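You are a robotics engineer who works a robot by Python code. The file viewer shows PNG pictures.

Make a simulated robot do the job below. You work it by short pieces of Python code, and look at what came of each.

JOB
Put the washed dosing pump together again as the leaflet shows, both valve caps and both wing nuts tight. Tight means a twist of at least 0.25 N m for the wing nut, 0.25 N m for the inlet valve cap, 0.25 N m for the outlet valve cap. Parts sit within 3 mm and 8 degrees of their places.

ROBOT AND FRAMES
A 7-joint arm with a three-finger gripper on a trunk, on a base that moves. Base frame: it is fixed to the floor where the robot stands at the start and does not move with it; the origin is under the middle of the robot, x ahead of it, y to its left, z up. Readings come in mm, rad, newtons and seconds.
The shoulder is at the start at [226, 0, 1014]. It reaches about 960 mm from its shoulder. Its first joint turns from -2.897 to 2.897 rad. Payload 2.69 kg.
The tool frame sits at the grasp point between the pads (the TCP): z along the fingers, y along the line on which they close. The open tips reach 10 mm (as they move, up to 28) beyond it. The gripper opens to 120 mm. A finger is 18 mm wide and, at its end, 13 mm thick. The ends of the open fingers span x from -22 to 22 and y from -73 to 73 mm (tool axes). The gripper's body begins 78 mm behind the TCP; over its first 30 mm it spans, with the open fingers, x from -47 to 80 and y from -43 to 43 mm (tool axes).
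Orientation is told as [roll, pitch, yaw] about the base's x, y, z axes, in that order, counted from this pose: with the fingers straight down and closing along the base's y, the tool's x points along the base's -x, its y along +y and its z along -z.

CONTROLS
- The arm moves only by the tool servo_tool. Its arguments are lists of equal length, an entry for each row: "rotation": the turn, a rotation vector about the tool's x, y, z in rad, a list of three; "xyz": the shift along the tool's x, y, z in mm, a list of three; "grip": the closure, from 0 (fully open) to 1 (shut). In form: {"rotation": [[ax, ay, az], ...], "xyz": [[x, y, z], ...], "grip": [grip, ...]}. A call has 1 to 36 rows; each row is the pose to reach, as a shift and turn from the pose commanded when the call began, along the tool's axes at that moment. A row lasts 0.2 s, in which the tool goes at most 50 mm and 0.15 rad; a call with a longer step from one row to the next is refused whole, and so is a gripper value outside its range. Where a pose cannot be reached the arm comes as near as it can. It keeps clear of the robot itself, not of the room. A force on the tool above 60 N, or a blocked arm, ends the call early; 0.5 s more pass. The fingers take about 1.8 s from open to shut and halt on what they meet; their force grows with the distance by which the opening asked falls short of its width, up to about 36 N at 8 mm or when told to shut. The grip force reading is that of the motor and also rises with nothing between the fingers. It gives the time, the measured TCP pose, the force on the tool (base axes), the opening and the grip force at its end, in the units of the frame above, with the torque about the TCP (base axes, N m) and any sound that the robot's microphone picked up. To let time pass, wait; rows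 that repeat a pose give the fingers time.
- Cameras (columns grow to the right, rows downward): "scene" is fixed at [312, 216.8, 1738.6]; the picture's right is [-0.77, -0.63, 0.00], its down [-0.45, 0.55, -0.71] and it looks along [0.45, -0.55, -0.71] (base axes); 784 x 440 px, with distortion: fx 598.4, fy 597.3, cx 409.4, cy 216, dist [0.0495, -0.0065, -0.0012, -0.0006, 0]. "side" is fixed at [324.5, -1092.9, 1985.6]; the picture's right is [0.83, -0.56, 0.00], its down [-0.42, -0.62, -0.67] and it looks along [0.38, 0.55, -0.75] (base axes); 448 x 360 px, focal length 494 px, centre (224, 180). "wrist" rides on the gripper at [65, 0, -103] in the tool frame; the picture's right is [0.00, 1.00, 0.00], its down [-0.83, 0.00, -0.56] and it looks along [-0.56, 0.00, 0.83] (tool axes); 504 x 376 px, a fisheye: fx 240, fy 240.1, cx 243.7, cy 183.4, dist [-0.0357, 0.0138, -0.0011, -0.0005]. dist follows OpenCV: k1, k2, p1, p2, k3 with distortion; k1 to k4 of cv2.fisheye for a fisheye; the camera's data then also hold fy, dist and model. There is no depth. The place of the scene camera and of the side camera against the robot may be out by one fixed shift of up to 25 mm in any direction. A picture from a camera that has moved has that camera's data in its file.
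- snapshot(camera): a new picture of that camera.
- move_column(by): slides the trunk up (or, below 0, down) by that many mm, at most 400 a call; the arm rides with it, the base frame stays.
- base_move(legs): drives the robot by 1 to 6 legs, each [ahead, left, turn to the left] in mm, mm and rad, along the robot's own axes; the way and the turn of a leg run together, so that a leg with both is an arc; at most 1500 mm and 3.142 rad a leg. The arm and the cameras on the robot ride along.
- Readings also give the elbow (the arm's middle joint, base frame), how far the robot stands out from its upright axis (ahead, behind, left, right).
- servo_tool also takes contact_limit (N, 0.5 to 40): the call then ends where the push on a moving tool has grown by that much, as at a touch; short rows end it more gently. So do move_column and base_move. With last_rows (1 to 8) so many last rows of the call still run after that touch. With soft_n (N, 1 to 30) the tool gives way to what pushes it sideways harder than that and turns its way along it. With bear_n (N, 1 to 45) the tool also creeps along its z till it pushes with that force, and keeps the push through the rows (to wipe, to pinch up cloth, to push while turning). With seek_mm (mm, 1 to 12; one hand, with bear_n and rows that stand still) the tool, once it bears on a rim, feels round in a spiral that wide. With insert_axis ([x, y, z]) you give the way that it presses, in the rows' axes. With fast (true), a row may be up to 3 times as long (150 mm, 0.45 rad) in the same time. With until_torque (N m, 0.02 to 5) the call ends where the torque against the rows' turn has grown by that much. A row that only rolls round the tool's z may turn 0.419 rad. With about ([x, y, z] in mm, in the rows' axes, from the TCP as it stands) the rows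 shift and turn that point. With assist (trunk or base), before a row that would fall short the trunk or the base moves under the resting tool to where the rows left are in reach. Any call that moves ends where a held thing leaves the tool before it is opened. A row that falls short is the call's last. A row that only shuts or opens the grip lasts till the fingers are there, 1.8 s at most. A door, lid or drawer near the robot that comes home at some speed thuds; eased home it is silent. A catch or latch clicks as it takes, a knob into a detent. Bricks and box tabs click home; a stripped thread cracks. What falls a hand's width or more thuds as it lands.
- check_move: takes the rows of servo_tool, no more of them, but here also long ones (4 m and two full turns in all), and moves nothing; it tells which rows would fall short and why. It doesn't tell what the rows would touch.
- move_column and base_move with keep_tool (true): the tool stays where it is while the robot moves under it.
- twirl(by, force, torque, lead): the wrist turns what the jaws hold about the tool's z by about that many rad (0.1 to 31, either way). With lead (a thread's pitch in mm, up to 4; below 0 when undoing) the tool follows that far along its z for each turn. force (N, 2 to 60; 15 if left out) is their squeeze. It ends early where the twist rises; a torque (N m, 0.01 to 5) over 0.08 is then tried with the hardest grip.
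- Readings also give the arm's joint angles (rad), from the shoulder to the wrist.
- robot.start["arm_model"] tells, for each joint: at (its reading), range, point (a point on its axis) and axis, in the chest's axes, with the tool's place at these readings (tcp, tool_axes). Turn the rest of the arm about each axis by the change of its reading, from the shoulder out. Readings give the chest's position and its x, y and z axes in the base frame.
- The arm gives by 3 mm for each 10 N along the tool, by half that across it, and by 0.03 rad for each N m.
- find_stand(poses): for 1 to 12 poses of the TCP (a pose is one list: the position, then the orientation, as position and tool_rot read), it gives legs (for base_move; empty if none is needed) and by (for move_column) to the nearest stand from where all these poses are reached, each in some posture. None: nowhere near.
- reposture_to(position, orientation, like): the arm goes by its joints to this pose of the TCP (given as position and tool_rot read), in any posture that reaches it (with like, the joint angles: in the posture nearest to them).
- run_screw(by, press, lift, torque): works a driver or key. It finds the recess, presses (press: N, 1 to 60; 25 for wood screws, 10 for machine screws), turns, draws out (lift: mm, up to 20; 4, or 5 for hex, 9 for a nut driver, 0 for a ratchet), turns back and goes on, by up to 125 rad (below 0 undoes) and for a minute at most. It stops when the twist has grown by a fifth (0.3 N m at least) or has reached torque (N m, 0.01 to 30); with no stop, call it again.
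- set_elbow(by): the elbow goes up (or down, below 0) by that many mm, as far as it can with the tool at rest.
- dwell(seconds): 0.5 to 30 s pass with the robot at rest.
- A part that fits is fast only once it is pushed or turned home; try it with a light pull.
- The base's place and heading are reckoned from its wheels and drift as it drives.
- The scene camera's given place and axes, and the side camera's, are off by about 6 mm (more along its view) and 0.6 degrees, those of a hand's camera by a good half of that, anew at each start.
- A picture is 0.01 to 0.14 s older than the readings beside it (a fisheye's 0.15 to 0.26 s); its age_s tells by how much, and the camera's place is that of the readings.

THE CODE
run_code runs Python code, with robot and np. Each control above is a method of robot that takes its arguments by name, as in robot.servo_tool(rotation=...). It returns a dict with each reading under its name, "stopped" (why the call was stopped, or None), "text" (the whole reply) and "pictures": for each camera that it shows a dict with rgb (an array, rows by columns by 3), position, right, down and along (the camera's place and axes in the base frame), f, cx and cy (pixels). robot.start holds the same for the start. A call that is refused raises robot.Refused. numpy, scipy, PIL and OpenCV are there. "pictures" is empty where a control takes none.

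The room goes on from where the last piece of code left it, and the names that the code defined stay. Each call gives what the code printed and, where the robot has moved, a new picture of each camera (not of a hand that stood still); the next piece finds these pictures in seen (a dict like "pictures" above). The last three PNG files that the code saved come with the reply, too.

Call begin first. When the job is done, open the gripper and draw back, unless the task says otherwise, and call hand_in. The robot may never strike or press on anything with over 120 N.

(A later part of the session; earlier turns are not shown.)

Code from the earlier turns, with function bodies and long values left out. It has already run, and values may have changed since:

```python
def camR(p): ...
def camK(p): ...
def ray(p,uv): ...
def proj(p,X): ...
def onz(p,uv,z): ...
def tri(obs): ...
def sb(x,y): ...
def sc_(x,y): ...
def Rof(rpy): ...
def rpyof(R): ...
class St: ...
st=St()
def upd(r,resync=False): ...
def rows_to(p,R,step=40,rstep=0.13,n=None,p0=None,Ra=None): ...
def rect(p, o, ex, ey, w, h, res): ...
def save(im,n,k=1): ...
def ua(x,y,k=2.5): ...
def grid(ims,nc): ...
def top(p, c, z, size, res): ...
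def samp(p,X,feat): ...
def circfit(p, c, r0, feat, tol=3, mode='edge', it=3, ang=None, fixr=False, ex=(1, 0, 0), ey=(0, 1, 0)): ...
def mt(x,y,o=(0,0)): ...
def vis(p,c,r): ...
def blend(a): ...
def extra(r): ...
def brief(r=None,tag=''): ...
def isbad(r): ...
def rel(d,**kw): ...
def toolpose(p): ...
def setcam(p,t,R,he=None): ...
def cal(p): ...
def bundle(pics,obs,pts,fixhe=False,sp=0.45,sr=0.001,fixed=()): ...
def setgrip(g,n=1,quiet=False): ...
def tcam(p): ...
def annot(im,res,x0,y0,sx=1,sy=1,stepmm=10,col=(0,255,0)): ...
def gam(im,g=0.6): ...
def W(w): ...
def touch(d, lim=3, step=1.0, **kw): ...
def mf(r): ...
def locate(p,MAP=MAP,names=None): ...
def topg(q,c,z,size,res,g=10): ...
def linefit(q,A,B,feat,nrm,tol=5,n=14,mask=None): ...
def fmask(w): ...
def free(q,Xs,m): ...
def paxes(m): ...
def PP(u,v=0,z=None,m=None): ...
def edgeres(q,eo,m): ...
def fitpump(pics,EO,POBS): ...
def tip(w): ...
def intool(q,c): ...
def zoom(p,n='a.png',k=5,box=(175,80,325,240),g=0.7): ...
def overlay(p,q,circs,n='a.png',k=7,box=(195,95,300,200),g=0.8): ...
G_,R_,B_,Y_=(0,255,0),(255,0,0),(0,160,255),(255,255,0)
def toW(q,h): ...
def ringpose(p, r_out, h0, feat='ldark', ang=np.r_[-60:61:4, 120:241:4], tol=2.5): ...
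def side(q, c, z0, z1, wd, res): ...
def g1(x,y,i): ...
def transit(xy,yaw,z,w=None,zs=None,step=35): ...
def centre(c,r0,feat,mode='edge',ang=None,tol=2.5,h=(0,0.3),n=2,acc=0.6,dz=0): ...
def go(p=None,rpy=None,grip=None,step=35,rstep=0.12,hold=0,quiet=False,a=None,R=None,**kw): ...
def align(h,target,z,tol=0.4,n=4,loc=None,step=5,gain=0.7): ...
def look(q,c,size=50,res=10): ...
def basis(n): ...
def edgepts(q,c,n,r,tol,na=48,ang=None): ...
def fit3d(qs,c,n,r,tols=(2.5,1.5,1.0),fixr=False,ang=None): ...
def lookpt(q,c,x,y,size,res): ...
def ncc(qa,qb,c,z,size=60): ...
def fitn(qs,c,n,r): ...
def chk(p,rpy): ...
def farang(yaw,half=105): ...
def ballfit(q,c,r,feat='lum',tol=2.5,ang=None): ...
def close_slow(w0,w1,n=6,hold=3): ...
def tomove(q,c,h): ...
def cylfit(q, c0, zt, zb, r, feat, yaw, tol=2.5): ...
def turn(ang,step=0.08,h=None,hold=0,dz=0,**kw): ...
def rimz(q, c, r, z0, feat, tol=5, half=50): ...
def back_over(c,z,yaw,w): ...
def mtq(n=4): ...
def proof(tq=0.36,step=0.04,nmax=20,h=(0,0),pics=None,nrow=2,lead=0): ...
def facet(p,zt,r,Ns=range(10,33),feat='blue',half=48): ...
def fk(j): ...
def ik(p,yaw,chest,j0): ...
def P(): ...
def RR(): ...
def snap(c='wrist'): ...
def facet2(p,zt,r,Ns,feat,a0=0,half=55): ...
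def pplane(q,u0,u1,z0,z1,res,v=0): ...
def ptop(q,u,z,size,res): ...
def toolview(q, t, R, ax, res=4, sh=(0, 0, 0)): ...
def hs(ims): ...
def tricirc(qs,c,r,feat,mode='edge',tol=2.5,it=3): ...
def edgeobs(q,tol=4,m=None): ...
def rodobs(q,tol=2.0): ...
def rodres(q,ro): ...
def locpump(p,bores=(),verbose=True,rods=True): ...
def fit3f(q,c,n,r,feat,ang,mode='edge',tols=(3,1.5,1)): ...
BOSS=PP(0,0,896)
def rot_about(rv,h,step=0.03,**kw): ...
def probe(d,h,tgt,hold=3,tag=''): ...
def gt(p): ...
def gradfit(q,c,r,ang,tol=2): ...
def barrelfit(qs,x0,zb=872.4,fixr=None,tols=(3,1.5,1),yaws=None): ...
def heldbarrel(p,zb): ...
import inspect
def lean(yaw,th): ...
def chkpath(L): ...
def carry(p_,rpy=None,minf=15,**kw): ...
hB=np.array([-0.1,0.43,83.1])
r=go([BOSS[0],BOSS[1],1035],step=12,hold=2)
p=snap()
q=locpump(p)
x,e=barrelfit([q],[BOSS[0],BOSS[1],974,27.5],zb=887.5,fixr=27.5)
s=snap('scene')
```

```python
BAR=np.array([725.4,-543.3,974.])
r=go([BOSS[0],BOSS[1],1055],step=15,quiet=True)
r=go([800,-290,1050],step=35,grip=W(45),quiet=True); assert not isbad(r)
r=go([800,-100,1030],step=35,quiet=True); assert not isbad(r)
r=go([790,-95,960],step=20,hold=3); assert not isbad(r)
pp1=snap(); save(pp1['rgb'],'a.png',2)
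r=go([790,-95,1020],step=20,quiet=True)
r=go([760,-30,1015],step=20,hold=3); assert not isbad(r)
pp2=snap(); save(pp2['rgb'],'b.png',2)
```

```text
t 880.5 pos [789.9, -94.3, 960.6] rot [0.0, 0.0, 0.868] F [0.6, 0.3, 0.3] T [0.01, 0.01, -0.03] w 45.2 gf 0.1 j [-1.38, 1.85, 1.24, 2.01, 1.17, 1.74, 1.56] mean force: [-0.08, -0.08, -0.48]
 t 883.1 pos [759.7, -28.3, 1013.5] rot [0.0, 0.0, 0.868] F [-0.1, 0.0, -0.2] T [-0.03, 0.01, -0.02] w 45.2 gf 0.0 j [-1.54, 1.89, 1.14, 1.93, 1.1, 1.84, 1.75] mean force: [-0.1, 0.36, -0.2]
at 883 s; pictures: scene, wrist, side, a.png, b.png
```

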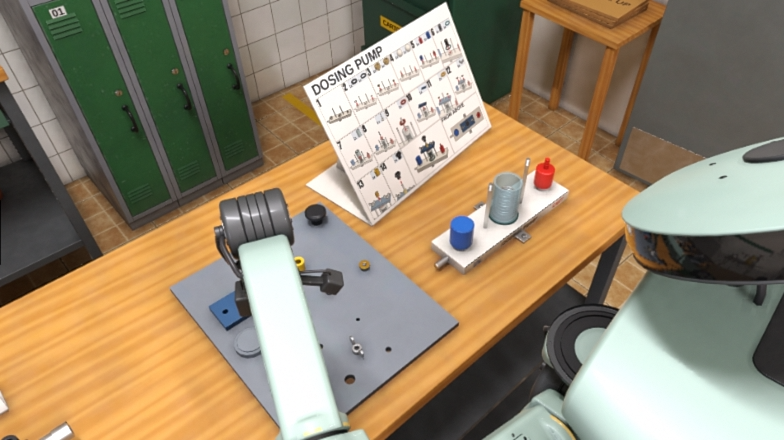

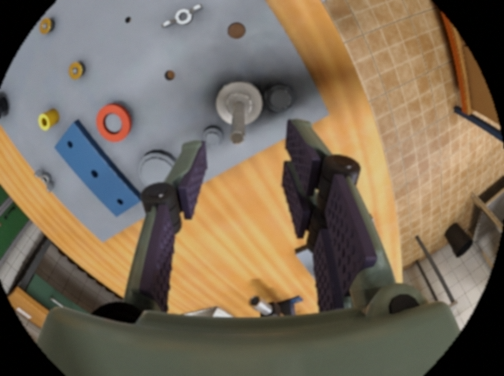

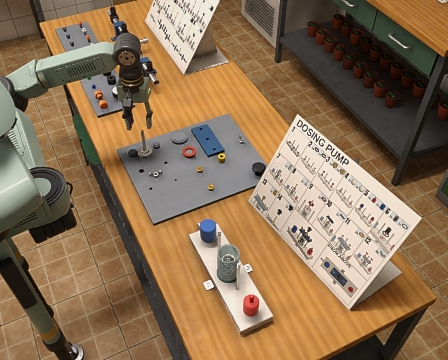

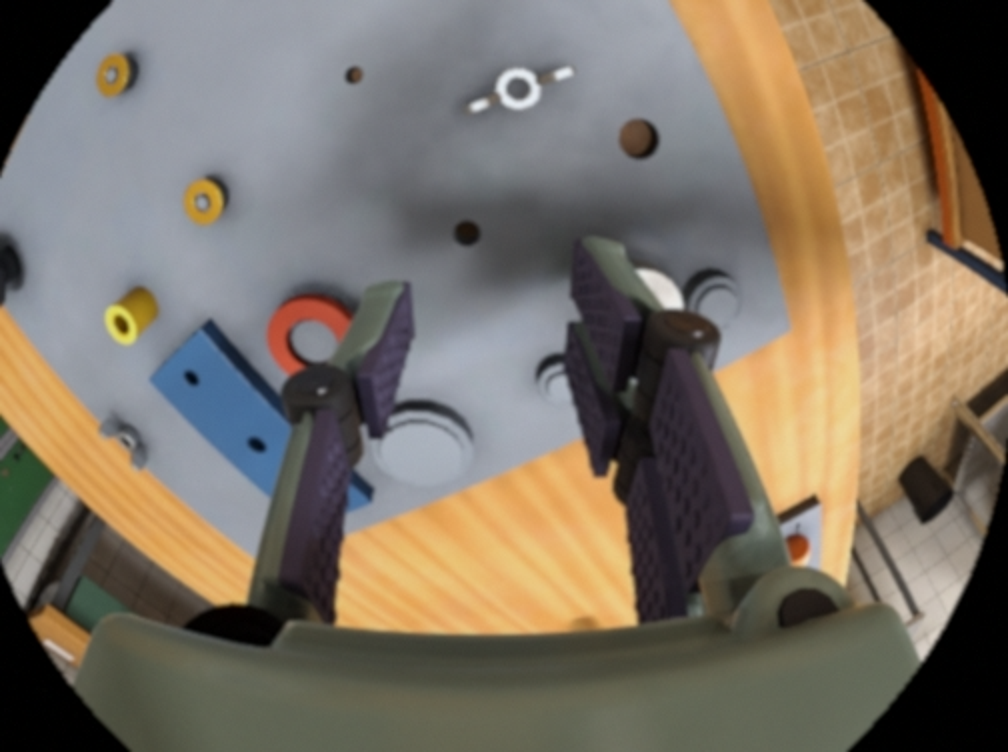

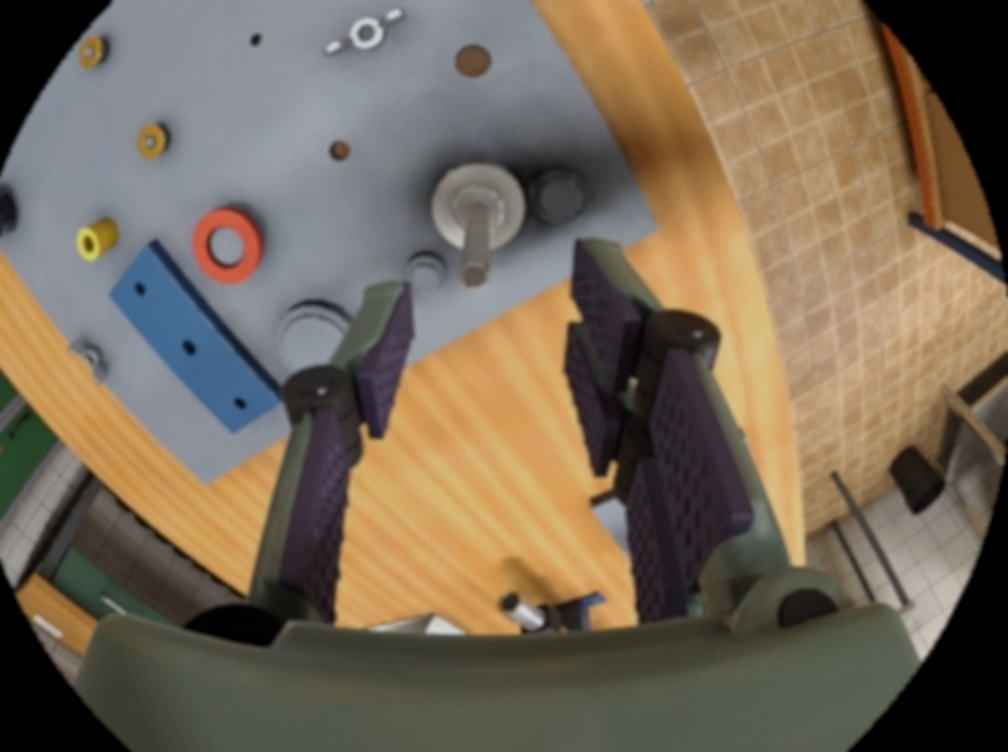

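```python
tx=st.cR[:,0].copy(); tx[2]=0
c0=np.array([763,-33,0.])
r=go(c0+tx*65+[0,0,1015],step=20,quiet=True,grip=W(70))
r=go(c0+tx*65+[0,0,950],step=15,hold=3); assert not isbad(r)
pp3=snap(); save(pp3['rgb'],'a.png',2)
zoom(pp3,'b.png',6,(180,150,320,320),0.9)
zoom(pp2,'c.png',10,(205,70,275,155),0.9)
```

```text
t 886.0 pos [719.1, -80.6, 951.4] rot [0.0, 0.0, 0.869] F [-0.7, 0.6, 0.0] T [0.01, -0.01, 0.0] w 69.9 gf 0.1 j [-1.59, 1.83, 1.17, 2.21, 1.12, 1.72, 1.57] mean force: [0.14, -0.45, -0.11]
at 886 s; pictures: scene, wrist, side, a.png, b.png, c.png
```

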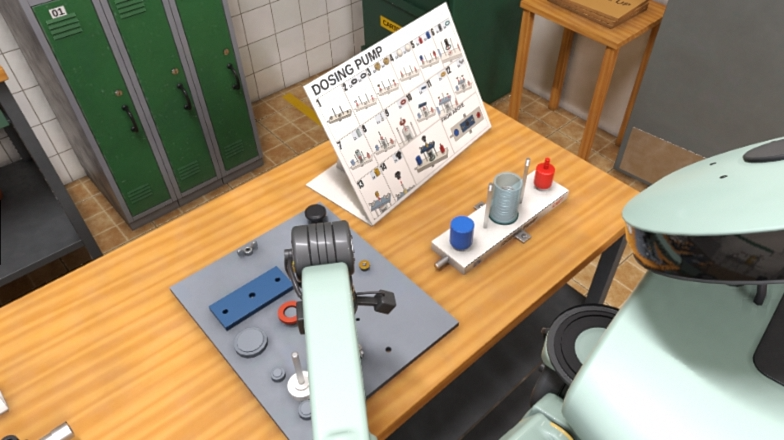

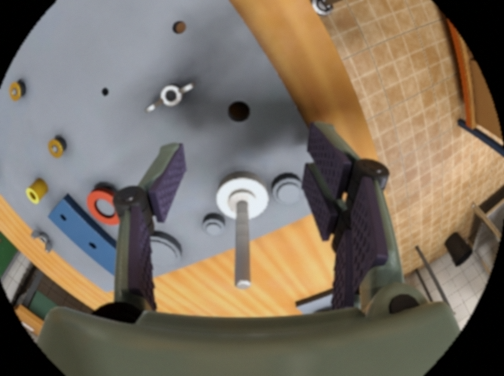

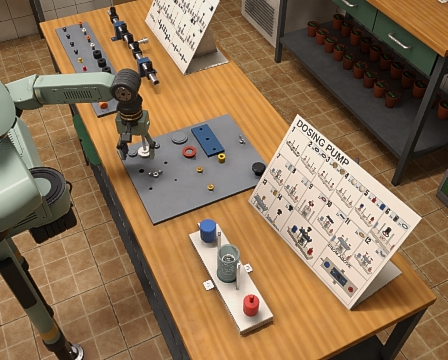

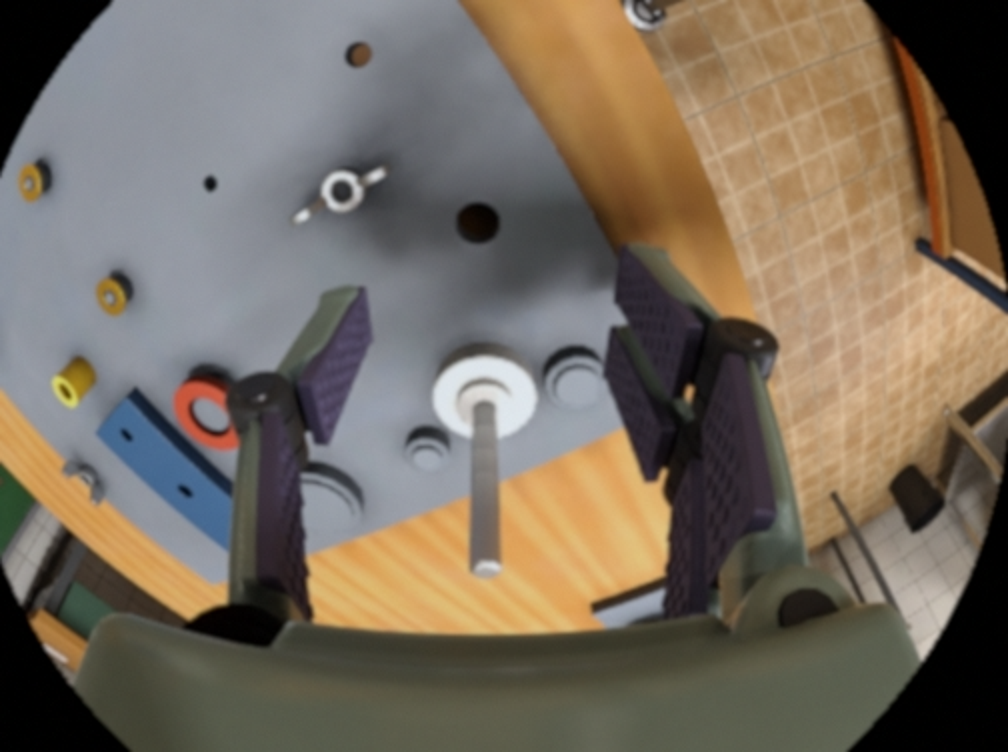

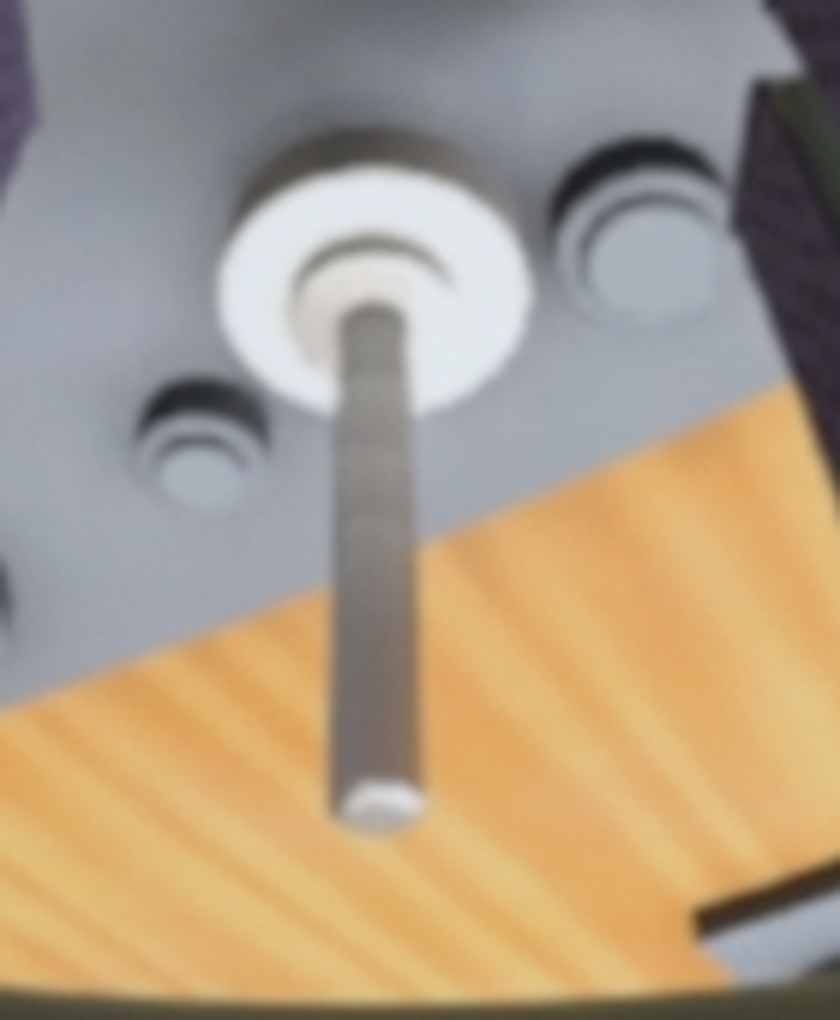

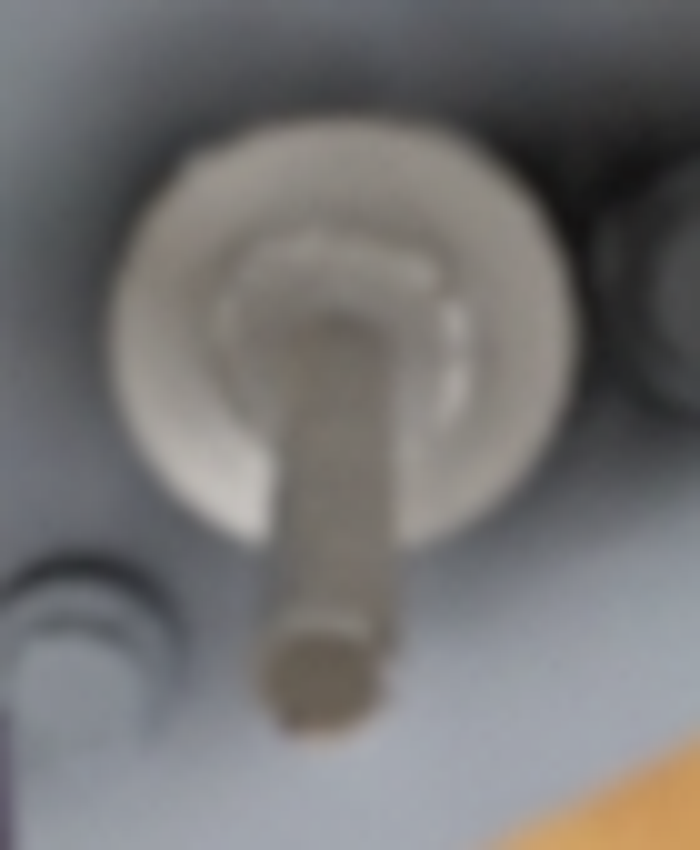

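```python
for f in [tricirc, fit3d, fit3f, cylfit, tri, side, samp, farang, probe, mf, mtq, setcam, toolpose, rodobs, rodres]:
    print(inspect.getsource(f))
q2,q3=cal(pp2),cal(pp3)
u2=np.array([205+321/10-.5,70+682/10-.5]); u3=np.array([180+382/6-.5,150+812/6-.5])
print(tri([q2,q3],[u2,u3]) if True else None)
u2=np.array([205+343/10-.5,70+340/10-.5]); u3=np.array([180+375/6-.5,150+295/6-.5])
print(tri([q2,q3],[u2,u3]) if True else None)
```

```text
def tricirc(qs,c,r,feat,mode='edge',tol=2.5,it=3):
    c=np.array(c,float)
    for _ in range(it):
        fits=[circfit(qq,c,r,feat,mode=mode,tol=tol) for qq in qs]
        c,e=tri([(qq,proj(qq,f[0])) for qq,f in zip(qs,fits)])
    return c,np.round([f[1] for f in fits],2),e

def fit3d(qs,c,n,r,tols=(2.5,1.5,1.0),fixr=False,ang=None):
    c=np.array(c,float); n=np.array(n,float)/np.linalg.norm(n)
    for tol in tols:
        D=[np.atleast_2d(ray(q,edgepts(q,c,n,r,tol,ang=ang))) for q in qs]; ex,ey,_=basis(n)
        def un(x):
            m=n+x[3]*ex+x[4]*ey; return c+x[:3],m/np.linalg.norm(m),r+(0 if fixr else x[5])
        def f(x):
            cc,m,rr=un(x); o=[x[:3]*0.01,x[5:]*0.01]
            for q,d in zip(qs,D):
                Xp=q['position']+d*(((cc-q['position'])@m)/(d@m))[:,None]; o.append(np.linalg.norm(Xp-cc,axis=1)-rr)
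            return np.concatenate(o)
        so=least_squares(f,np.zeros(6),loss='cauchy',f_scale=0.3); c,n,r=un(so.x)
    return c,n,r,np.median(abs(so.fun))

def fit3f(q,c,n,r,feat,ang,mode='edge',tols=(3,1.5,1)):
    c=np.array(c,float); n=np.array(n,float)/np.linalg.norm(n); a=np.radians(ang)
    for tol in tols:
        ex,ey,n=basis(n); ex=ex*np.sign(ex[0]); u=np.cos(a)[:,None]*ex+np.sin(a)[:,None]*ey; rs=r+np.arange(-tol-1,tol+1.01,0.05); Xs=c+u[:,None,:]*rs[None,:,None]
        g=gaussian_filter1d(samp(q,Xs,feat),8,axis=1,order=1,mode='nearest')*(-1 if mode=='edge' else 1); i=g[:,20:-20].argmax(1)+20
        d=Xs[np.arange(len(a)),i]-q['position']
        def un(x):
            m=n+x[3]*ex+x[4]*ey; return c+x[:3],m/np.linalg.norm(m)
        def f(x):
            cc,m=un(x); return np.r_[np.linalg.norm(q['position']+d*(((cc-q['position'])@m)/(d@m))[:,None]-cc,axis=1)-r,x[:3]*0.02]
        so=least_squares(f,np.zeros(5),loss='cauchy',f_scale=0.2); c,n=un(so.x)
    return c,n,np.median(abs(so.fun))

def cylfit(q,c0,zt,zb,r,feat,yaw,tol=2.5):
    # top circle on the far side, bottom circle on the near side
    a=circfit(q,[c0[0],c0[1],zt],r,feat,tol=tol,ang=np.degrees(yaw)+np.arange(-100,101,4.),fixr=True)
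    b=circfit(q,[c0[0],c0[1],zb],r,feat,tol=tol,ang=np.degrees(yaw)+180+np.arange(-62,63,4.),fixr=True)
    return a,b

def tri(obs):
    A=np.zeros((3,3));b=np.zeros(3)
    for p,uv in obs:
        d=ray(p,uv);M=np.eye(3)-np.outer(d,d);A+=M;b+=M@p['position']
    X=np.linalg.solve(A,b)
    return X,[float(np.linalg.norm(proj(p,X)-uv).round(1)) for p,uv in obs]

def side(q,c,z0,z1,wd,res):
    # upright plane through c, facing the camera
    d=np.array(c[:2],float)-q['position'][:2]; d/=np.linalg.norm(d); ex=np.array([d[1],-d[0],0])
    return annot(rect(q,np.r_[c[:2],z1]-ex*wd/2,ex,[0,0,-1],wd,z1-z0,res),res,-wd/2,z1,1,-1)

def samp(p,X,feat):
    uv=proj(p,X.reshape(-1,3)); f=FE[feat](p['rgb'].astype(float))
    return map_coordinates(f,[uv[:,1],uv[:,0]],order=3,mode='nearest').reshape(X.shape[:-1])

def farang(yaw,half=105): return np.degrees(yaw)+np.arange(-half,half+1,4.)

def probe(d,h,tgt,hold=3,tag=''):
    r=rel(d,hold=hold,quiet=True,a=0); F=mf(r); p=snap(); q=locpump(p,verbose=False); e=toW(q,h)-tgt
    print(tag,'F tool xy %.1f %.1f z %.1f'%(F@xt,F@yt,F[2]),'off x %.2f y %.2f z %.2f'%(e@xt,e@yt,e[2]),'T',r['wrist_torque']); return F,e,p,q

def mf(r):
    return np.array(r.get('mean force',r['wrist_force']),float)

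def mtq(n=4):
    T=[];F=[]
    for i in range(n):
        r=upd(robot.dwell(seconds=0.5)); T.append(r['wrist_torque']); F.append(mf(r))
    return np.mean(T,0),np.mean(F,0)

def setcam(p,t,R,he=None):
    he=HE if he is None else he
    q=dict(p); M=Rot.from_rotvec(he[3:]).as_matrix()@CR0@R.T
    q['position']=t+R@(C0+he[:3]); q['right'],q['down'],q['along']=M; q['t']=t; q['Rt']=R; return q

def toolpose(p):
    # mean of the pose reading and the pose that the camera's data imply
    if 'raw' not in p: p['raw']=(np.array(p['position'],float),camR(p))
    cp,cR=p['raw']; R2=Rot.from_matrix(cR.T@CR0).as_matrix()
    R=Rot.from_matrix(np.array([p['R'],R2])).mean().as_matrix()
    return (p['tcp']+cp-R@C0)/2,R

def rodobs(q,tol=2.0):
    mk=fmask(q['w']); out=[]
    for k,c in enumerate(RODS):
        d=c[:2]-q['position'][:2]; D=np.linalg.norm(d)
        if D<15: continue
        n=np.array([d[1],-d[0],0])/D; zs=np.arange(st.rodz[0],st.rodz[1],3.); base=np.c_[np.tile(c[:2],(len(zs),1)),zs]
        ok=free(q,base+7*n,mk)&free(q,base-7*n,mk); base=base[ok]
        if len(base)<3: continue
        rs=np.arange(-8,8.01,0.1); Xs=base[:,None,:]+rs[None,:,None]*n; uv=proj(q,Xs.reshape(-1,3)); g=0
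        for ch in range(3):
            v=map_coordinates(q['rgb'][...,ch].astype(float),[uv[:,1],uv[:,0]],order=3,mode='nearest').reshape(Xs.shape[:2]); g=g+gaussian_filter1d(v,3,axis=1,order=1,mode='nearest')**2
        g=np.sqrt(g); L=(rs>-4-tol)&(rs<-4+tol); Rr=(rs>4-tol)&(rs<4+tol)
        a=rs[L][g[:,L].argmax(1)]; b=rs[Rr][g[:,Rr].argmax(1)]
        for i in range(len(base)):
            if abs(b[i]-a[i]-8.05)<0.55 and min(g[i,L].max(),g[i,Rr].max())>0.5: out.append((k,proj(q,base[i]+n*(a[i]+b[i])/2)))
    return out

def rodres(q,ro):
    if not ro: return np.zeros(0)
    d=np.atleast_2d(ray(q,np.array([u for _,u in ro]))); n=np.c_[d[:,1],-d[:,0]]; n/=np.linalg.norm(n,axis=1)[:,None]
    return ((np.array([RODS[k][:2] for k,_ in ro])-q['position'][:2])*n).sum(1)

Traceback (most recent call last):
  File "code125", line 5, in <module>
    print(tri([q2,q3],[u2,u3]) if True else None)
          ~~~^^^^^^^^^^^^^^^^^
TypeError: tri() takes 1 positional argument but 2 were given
at 886 s; pictures: none, as the robot has not moved
```

```python
u2=np.array([205+321/10-.5,70+682/10-.5]); u3=np.array([180+382/6-.5,150+812/6-.5])
rt=tri([(q2,u2),(q3,u3)]); print('rod top',rt)
c,rr,e=tricirc([q2,q3],[763,-33,884],22,'lum'); print('disc top',c,rr,e)
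print(fit3d([q2,q3],c,[0,0,1],22))
save(side(q3,c,850,990,70,6),'a.png')
im=overlay(pp3,q3,[(c,22,G_),([c[0],c[1],872.4],22,R_),([c[0],c[1],c[2]+4],11,Y_),([c[0],c[1],c[2]],11,B_),([c[0],c[1],rt[0][2]],4.5,G_)],'b.png',k=7,box=(200,160,290,300))
```

```text
rod top (array([760.52, -34.42, 973.16]), [0.8, 0.9])
disc top [760.37 -34.98 889.57] [22.12 22.22] [0.0, 0.0]
(array([760.34, -34.99, 889.61]), array([-0.02, -0.01,  1.  ]), np.float64(22.05563049850157), np.float64(0.0998340375564144))
at 886 s; pictures: a.png, b.png
```

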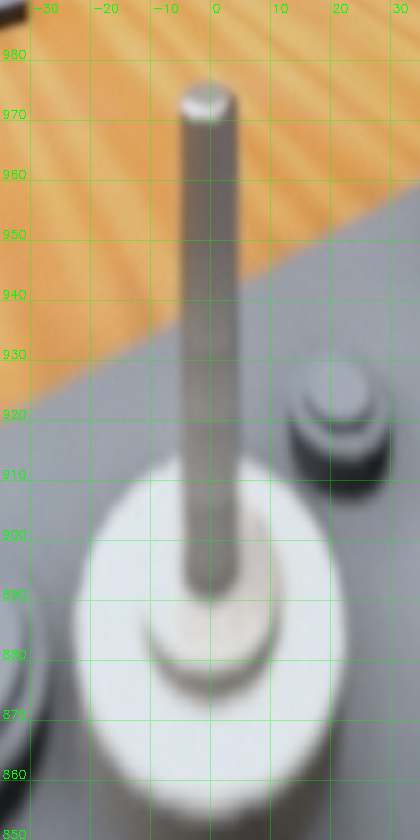

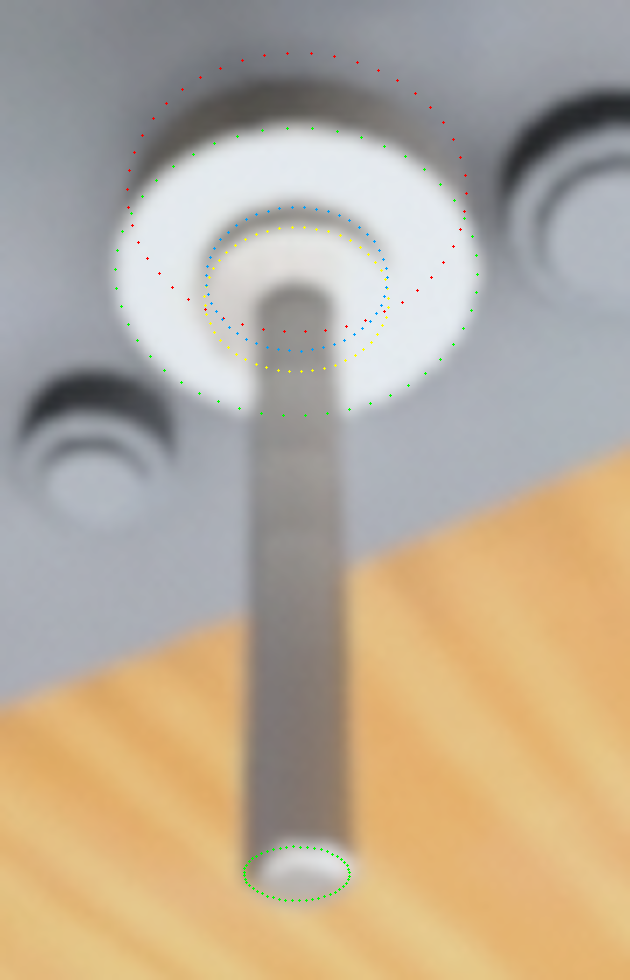

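```python
PI=np.array([760.4,-34.9,889.6])
r=go([st.cp[0],st.cp[1],1015],step=20,quiet=True,grip=W(24))
ty=st.cR[:,1].copy(); ty[2]=0
r=go(np.r_[(PI-ty*1.5)[:2],1010],step=15,hold=3); assert not isbad(r)
p,q,cc=centre(PI,22.2,'lum',h=(0,1.5),n=2,acc=0.6)
r=touch([0,0,969-st.cp[2]],lim=2.5,step=4,hold=2)
p=snap(); q=cal(p); cc,rr,e=circfit(q,PI,22.2,'lum',tol=2.5); print(cc,rr,e,intool(q,cc))
zoom(p,'a.png',6,(180,90,320,240),0.8)
```

```text
t 889.1 pos [760.2, -34.8, 1009.8] rot [0.0, 0.0, 0.869] F [0.1, -0.2, 0.5] T [0.02, -0.02, 0.02] w 23.5 gf 0.0 j [-1.53, 1.89, 1.14, 1.94, 1.1, 1.83, 1.73] mean force: [0.05, 0.01, 0.41]
  part [760.48 -34.96 889.6 ] 22.07 0.11 in tool [  0.73   0.09 120.22]
  part [760.73 -35.96 889.6 ] 22.07 0.11 in tool [  0.64   1.26 120.49]
  part [760.64 -35.09 889.6 ] 22.17 0.12 in tool [ -0.83   2.49 121.08]
 t 893.3 pos [759.6, -37.6, 967.7] rot [0.0, 0.0, 0.869] F [-0.4, -0.2, 0.3] T [0.0, 0.02, -0.01] w 23.5 gf 0.1 j [-1.54, 1.85, 1.21, 2.02, 1.16, 1.76, 1.71] mean force: [-0.08, -0.08, 0.56]
[760.11 -35.42 889.6 ] 21.926548289140857 0.19381433819573068 [-1.3   1.96 78.66]
at 893 s; pictures: scene, wrist, side, a.png
```

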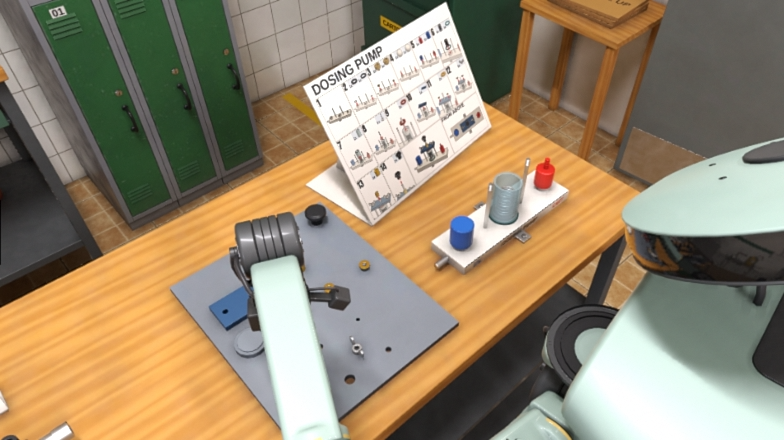

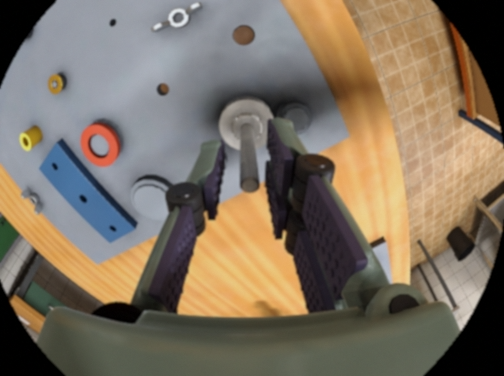

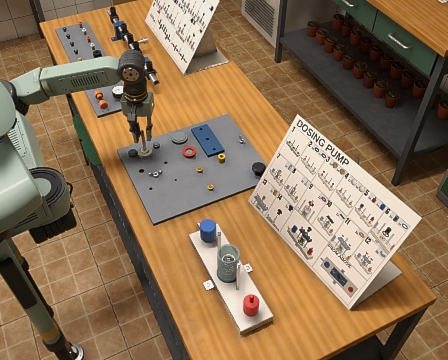

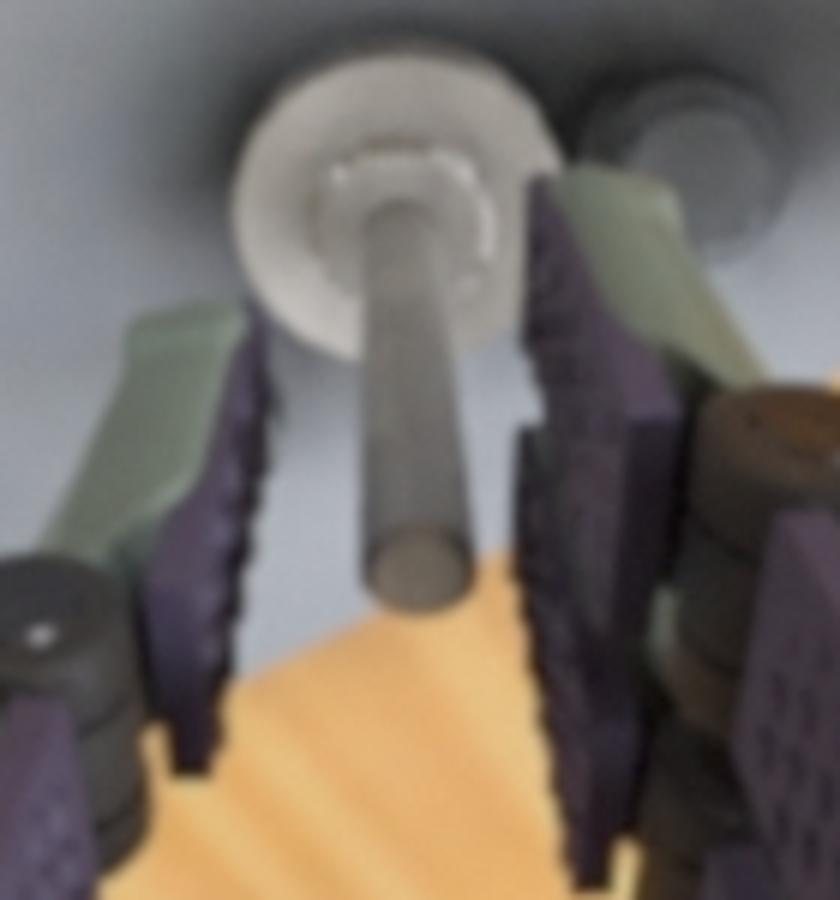

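```python
tx=st.cR[:,0].copy(); ty=st.cR[:,1].copy()
r=rel(tx*-0.9+ty*0.2,hold=2,a=0)
p=snap(); q=cal(p); cc,rr,e=circfit(q,PI,22.2,'lum',tol=2.5); print(intool(q,cc))
setgrip(W(12),n=1); setgrip(W(5),n=2)
p=snap(); zoom(p,'a.png',6,(180,90,320,240),0.8)
```

```text
t 894.0 pos [760.8, -36.9, 969.6] rot [0.0, 0.0, 0.869] F [0.7, -0.4, -0.6] T [-0.03, 0.0, -0.03] w 23.5 gf 0.0 j [-1.54, 1.85, 1.21, 2.01, 1.16, 1.76, 1.71] mean force: [0.18, -0.09, 0.0]
[-0.32  2.04 79.02]
 t 894.6 pos [760.8, -36.8, 969.6] rot [0.0, 0.0, 0.869] F [0.5, 1.2, -0.7] T [0.03, 0.0, -0.03] w 11.8 gf 0.5 j [-1.54, 1.85, 1.21, 2.01, 1.16, 1.76, 1.71] mean force: [-0.31, -0.08, 0.03]
 t 895.8 pos [760.9, -36.9, 969.3] rot [0.0, 0.0, 0.869] F [0.0, -0.8, -0.5] T [-0.02, -0.02, 0.0] w 7.7 gf 25.0 j [-1.54, 1.85, 1.21, 2.01, 1.16, 1.76, 1.71] mean force: [-0.04, 0.1, 0.04]
at 896 s; pictures: scene, wrist, side, a.png
```

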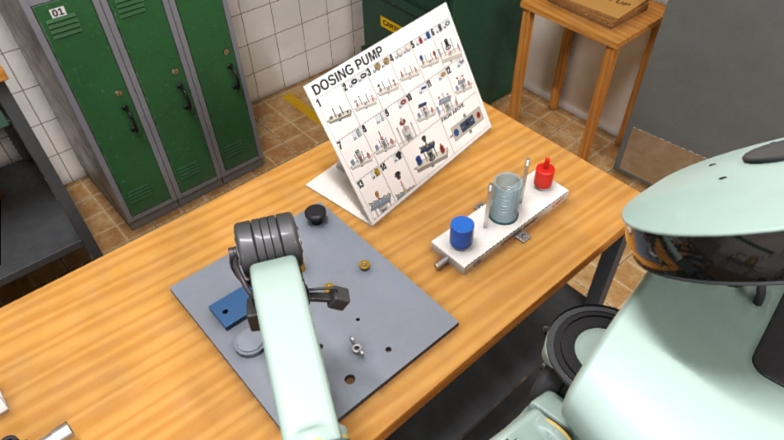

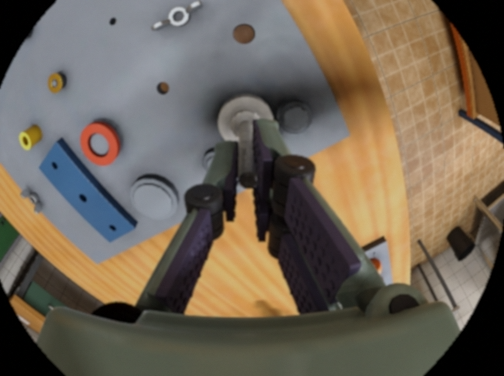

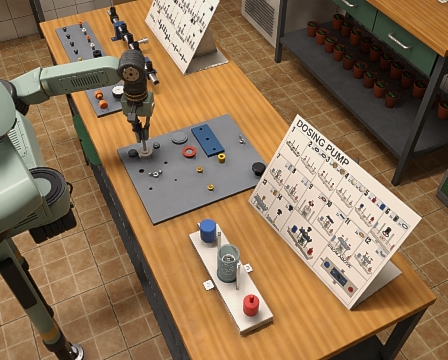

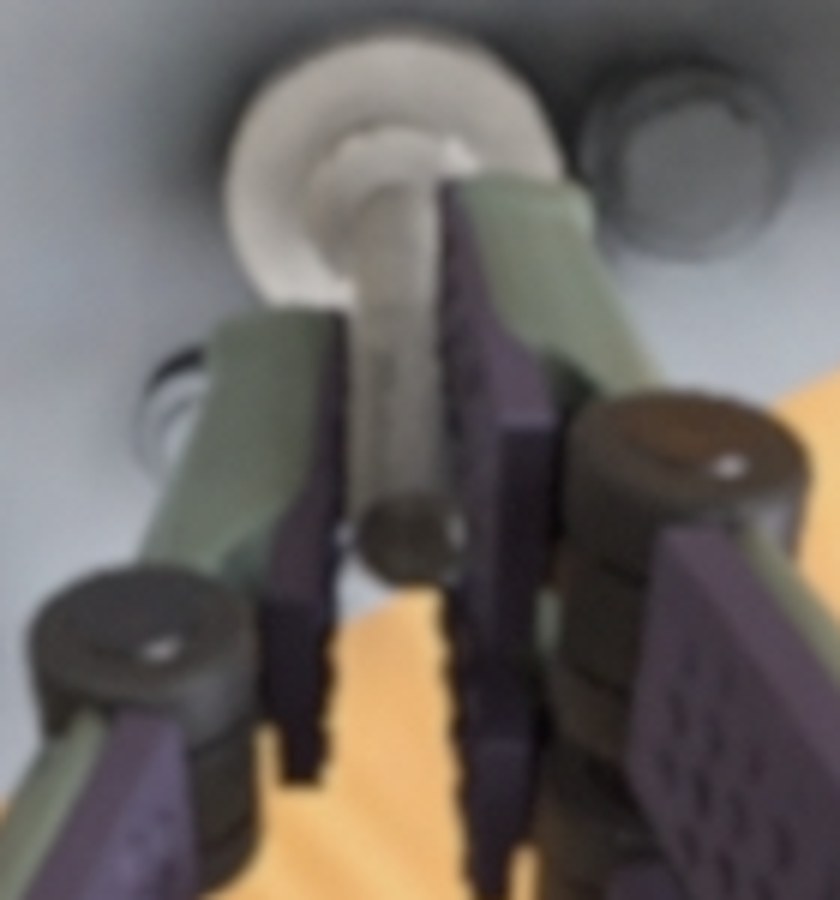

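```python
zd=P()[2]-889.6; print(zd)
def helddisc(p,zd,ang=np.r_[-125:45:4.]):
    tq=tcam(p); a=gradfit(tq,[0,1.2,zd],22.2,ang,tol=2.5); print('disc in tool',a); return a[0]
p=snap(); h0=helddisc(p,zd)
r=rel([0,0,15],step=4,hold=2)
p=snap(); hP=helddisc(p,zd)
overlay(p,tcam(p),[(hP,22.2,G_),(hP+[0,0,-4],11,Y_),(hP+[0,0,11.3],22.2,R_),([0,1.2,zd-83.6],4.7,B_)],'a.png',k=8,box=(200,85,295,200))
s2=snap('side'); save(s2['rgb'][100:190,105:195],'b.png',8)
```

```text
79.69999999999993
disc in tool (array([ 0.32,  1.27, 79.7 ]), np.float64(0.11952319793245891))
 t 897.1 pos [760.3, -36.9, 983.5] rot [0.0, 0.0, 0.869] F [-0.2, 0.5, 0.0] T [-0.02, 0.0, -0.03] w 7.7 gf 25.2 j [-1.54, 1.86, 1.18, 1.99, 1.14, 1.78, 1.72] mean force: [-0.2, 0.04, -0.62]
disc in tool (array([ 1.97,  1.36, 79.7 ]), np.float64(0.1935025184712238))
at 897 s; pictures: scene, wrist, side, a.png, b.png
```

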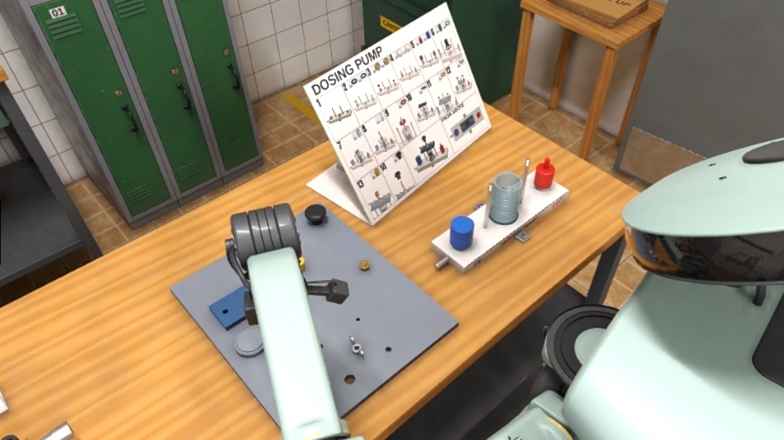

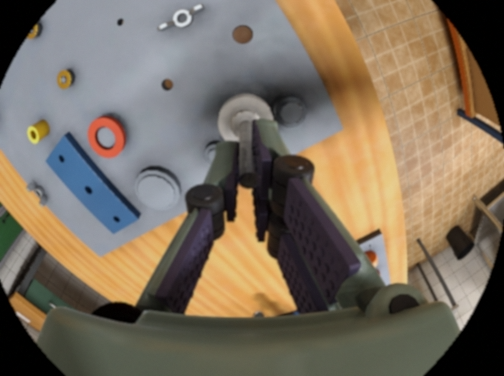

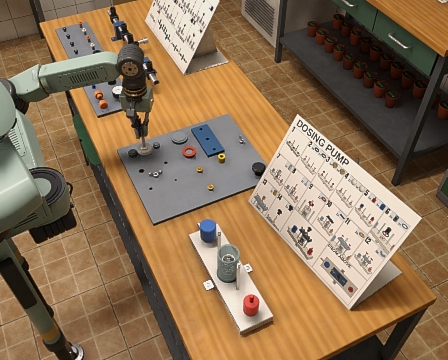

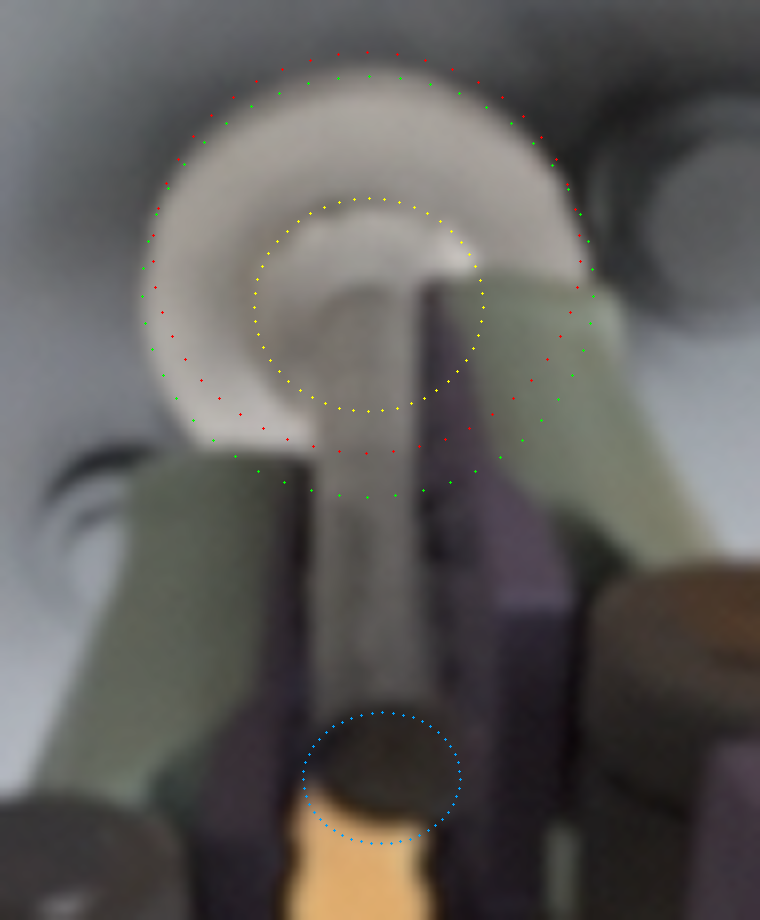

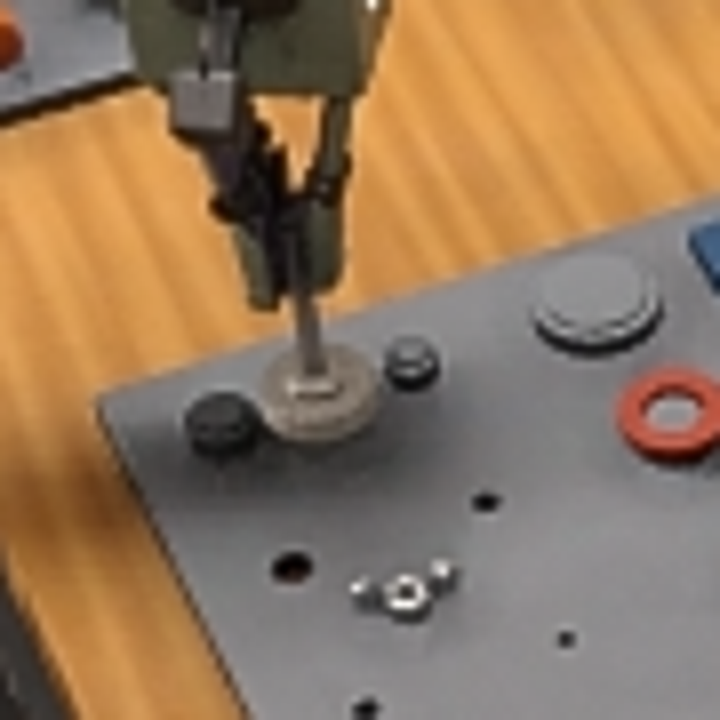

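```python
carry([765,-45,1003],step=10)
carry([795,-250,1003],step=22)
carry([822,-400,1008],step=22)
carry(PP(0,80,1012),step=20)
carry(PP(0,75,1086),step=15)
carry(PP(0,0,1086),step=12,hold=3)
p=snap(); q=locpump(p); hP=helddisc(p,zd); print(toW(q,hP)-BAR)
overlay(p,q,[(toW(q,hP),22.2,G_),(BAR,27.5,R_),(BAR,23.3,Y_)],'a.png',k=8,box=(200,70,295,185))
s=snap('scene'); save(s['rgb'][100:240,440:580],'b.png',7)
```

```text
t 898.1 pos [764.2, -43.7, 1001.9] rot [0.0, 0.0, 0.869] F [0.4, 1.4, -0.5] T [0.0, -0.01, 0.0] w 7.7 gf 24.6 j [-1.51, 1.89, 1.16, 1.96, 1.1, 1.81, 1.7]
 t 900.6 pos [793.0, -250.0, 1002.8] rot [0.001, -0.002, 0.871] F [-0.1, -0.5, -0.6] T [-0.01, 0.0, 0.01] w 7.7 gf 24.3 j [-1.04, 1.99, 1.2, 1.99, 1.03, 1.71, 1.21]
 t 902.4 pos [821.3, -400.3, 1009.4] rot [0.001, -0.002, 0.871] F [0.2, -0.8, -0.5] T [0.03, 0.0, 0.0] w 7.7 gf 24.5 j [-0.57, 1.98, 1.28, 1.77, 1.11, 1.75, 0.98]
 t 904.4 pos [802.6, -554.2, 1010.2] rot [0.003, -0.002, 0.866] F [0.1, 0.4, 0.2] T [-0.01, -0.02, 0.0] w 7.7 gf 25.1 j [-0.14, 2.02, 1.42, 1.52, 1.12, 1.73, 0.83]
 t 905.8 pos [800.0, -554.3, 1087.7] rot [0.0, -0.001, 0.867] F [0.1, 0.0, -1.2] T [-0.01, -0.01, 0.01] w 7.7 gf 25.3 j [-0.1, 2.11, 1.36, 1.36, 1.06, 1.86, 0.87]
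 t 907.8 pos [723.3, -542.6, 1086.9] rot [0.0, -0.001, 0.867] F [-0.9, -0.2, -1.0] T [0.02, -0.02, 0.0] w 7.7 gf 24.6 j [-0.16, 2.09, 1.22, 1.61, 1.01, 1.85, 0.65] mean force: [-0.1, 0.07, -0.77]
locpump: edges [31 35  4  0] rods [0 5] dev [-0.77 -0.13 -0.61  0.26  0.44  0.16] res 0.08 0.07 t [ 723.7  -543.49 1086.51]
disc in tool (array([-0.06,  1.68, 79.7 ]), np.float64(0.08594446088572916))
[-2.95  1.04 32.82]
at 908 s; pictures: scene, wrist, side, a.png, b.png
```

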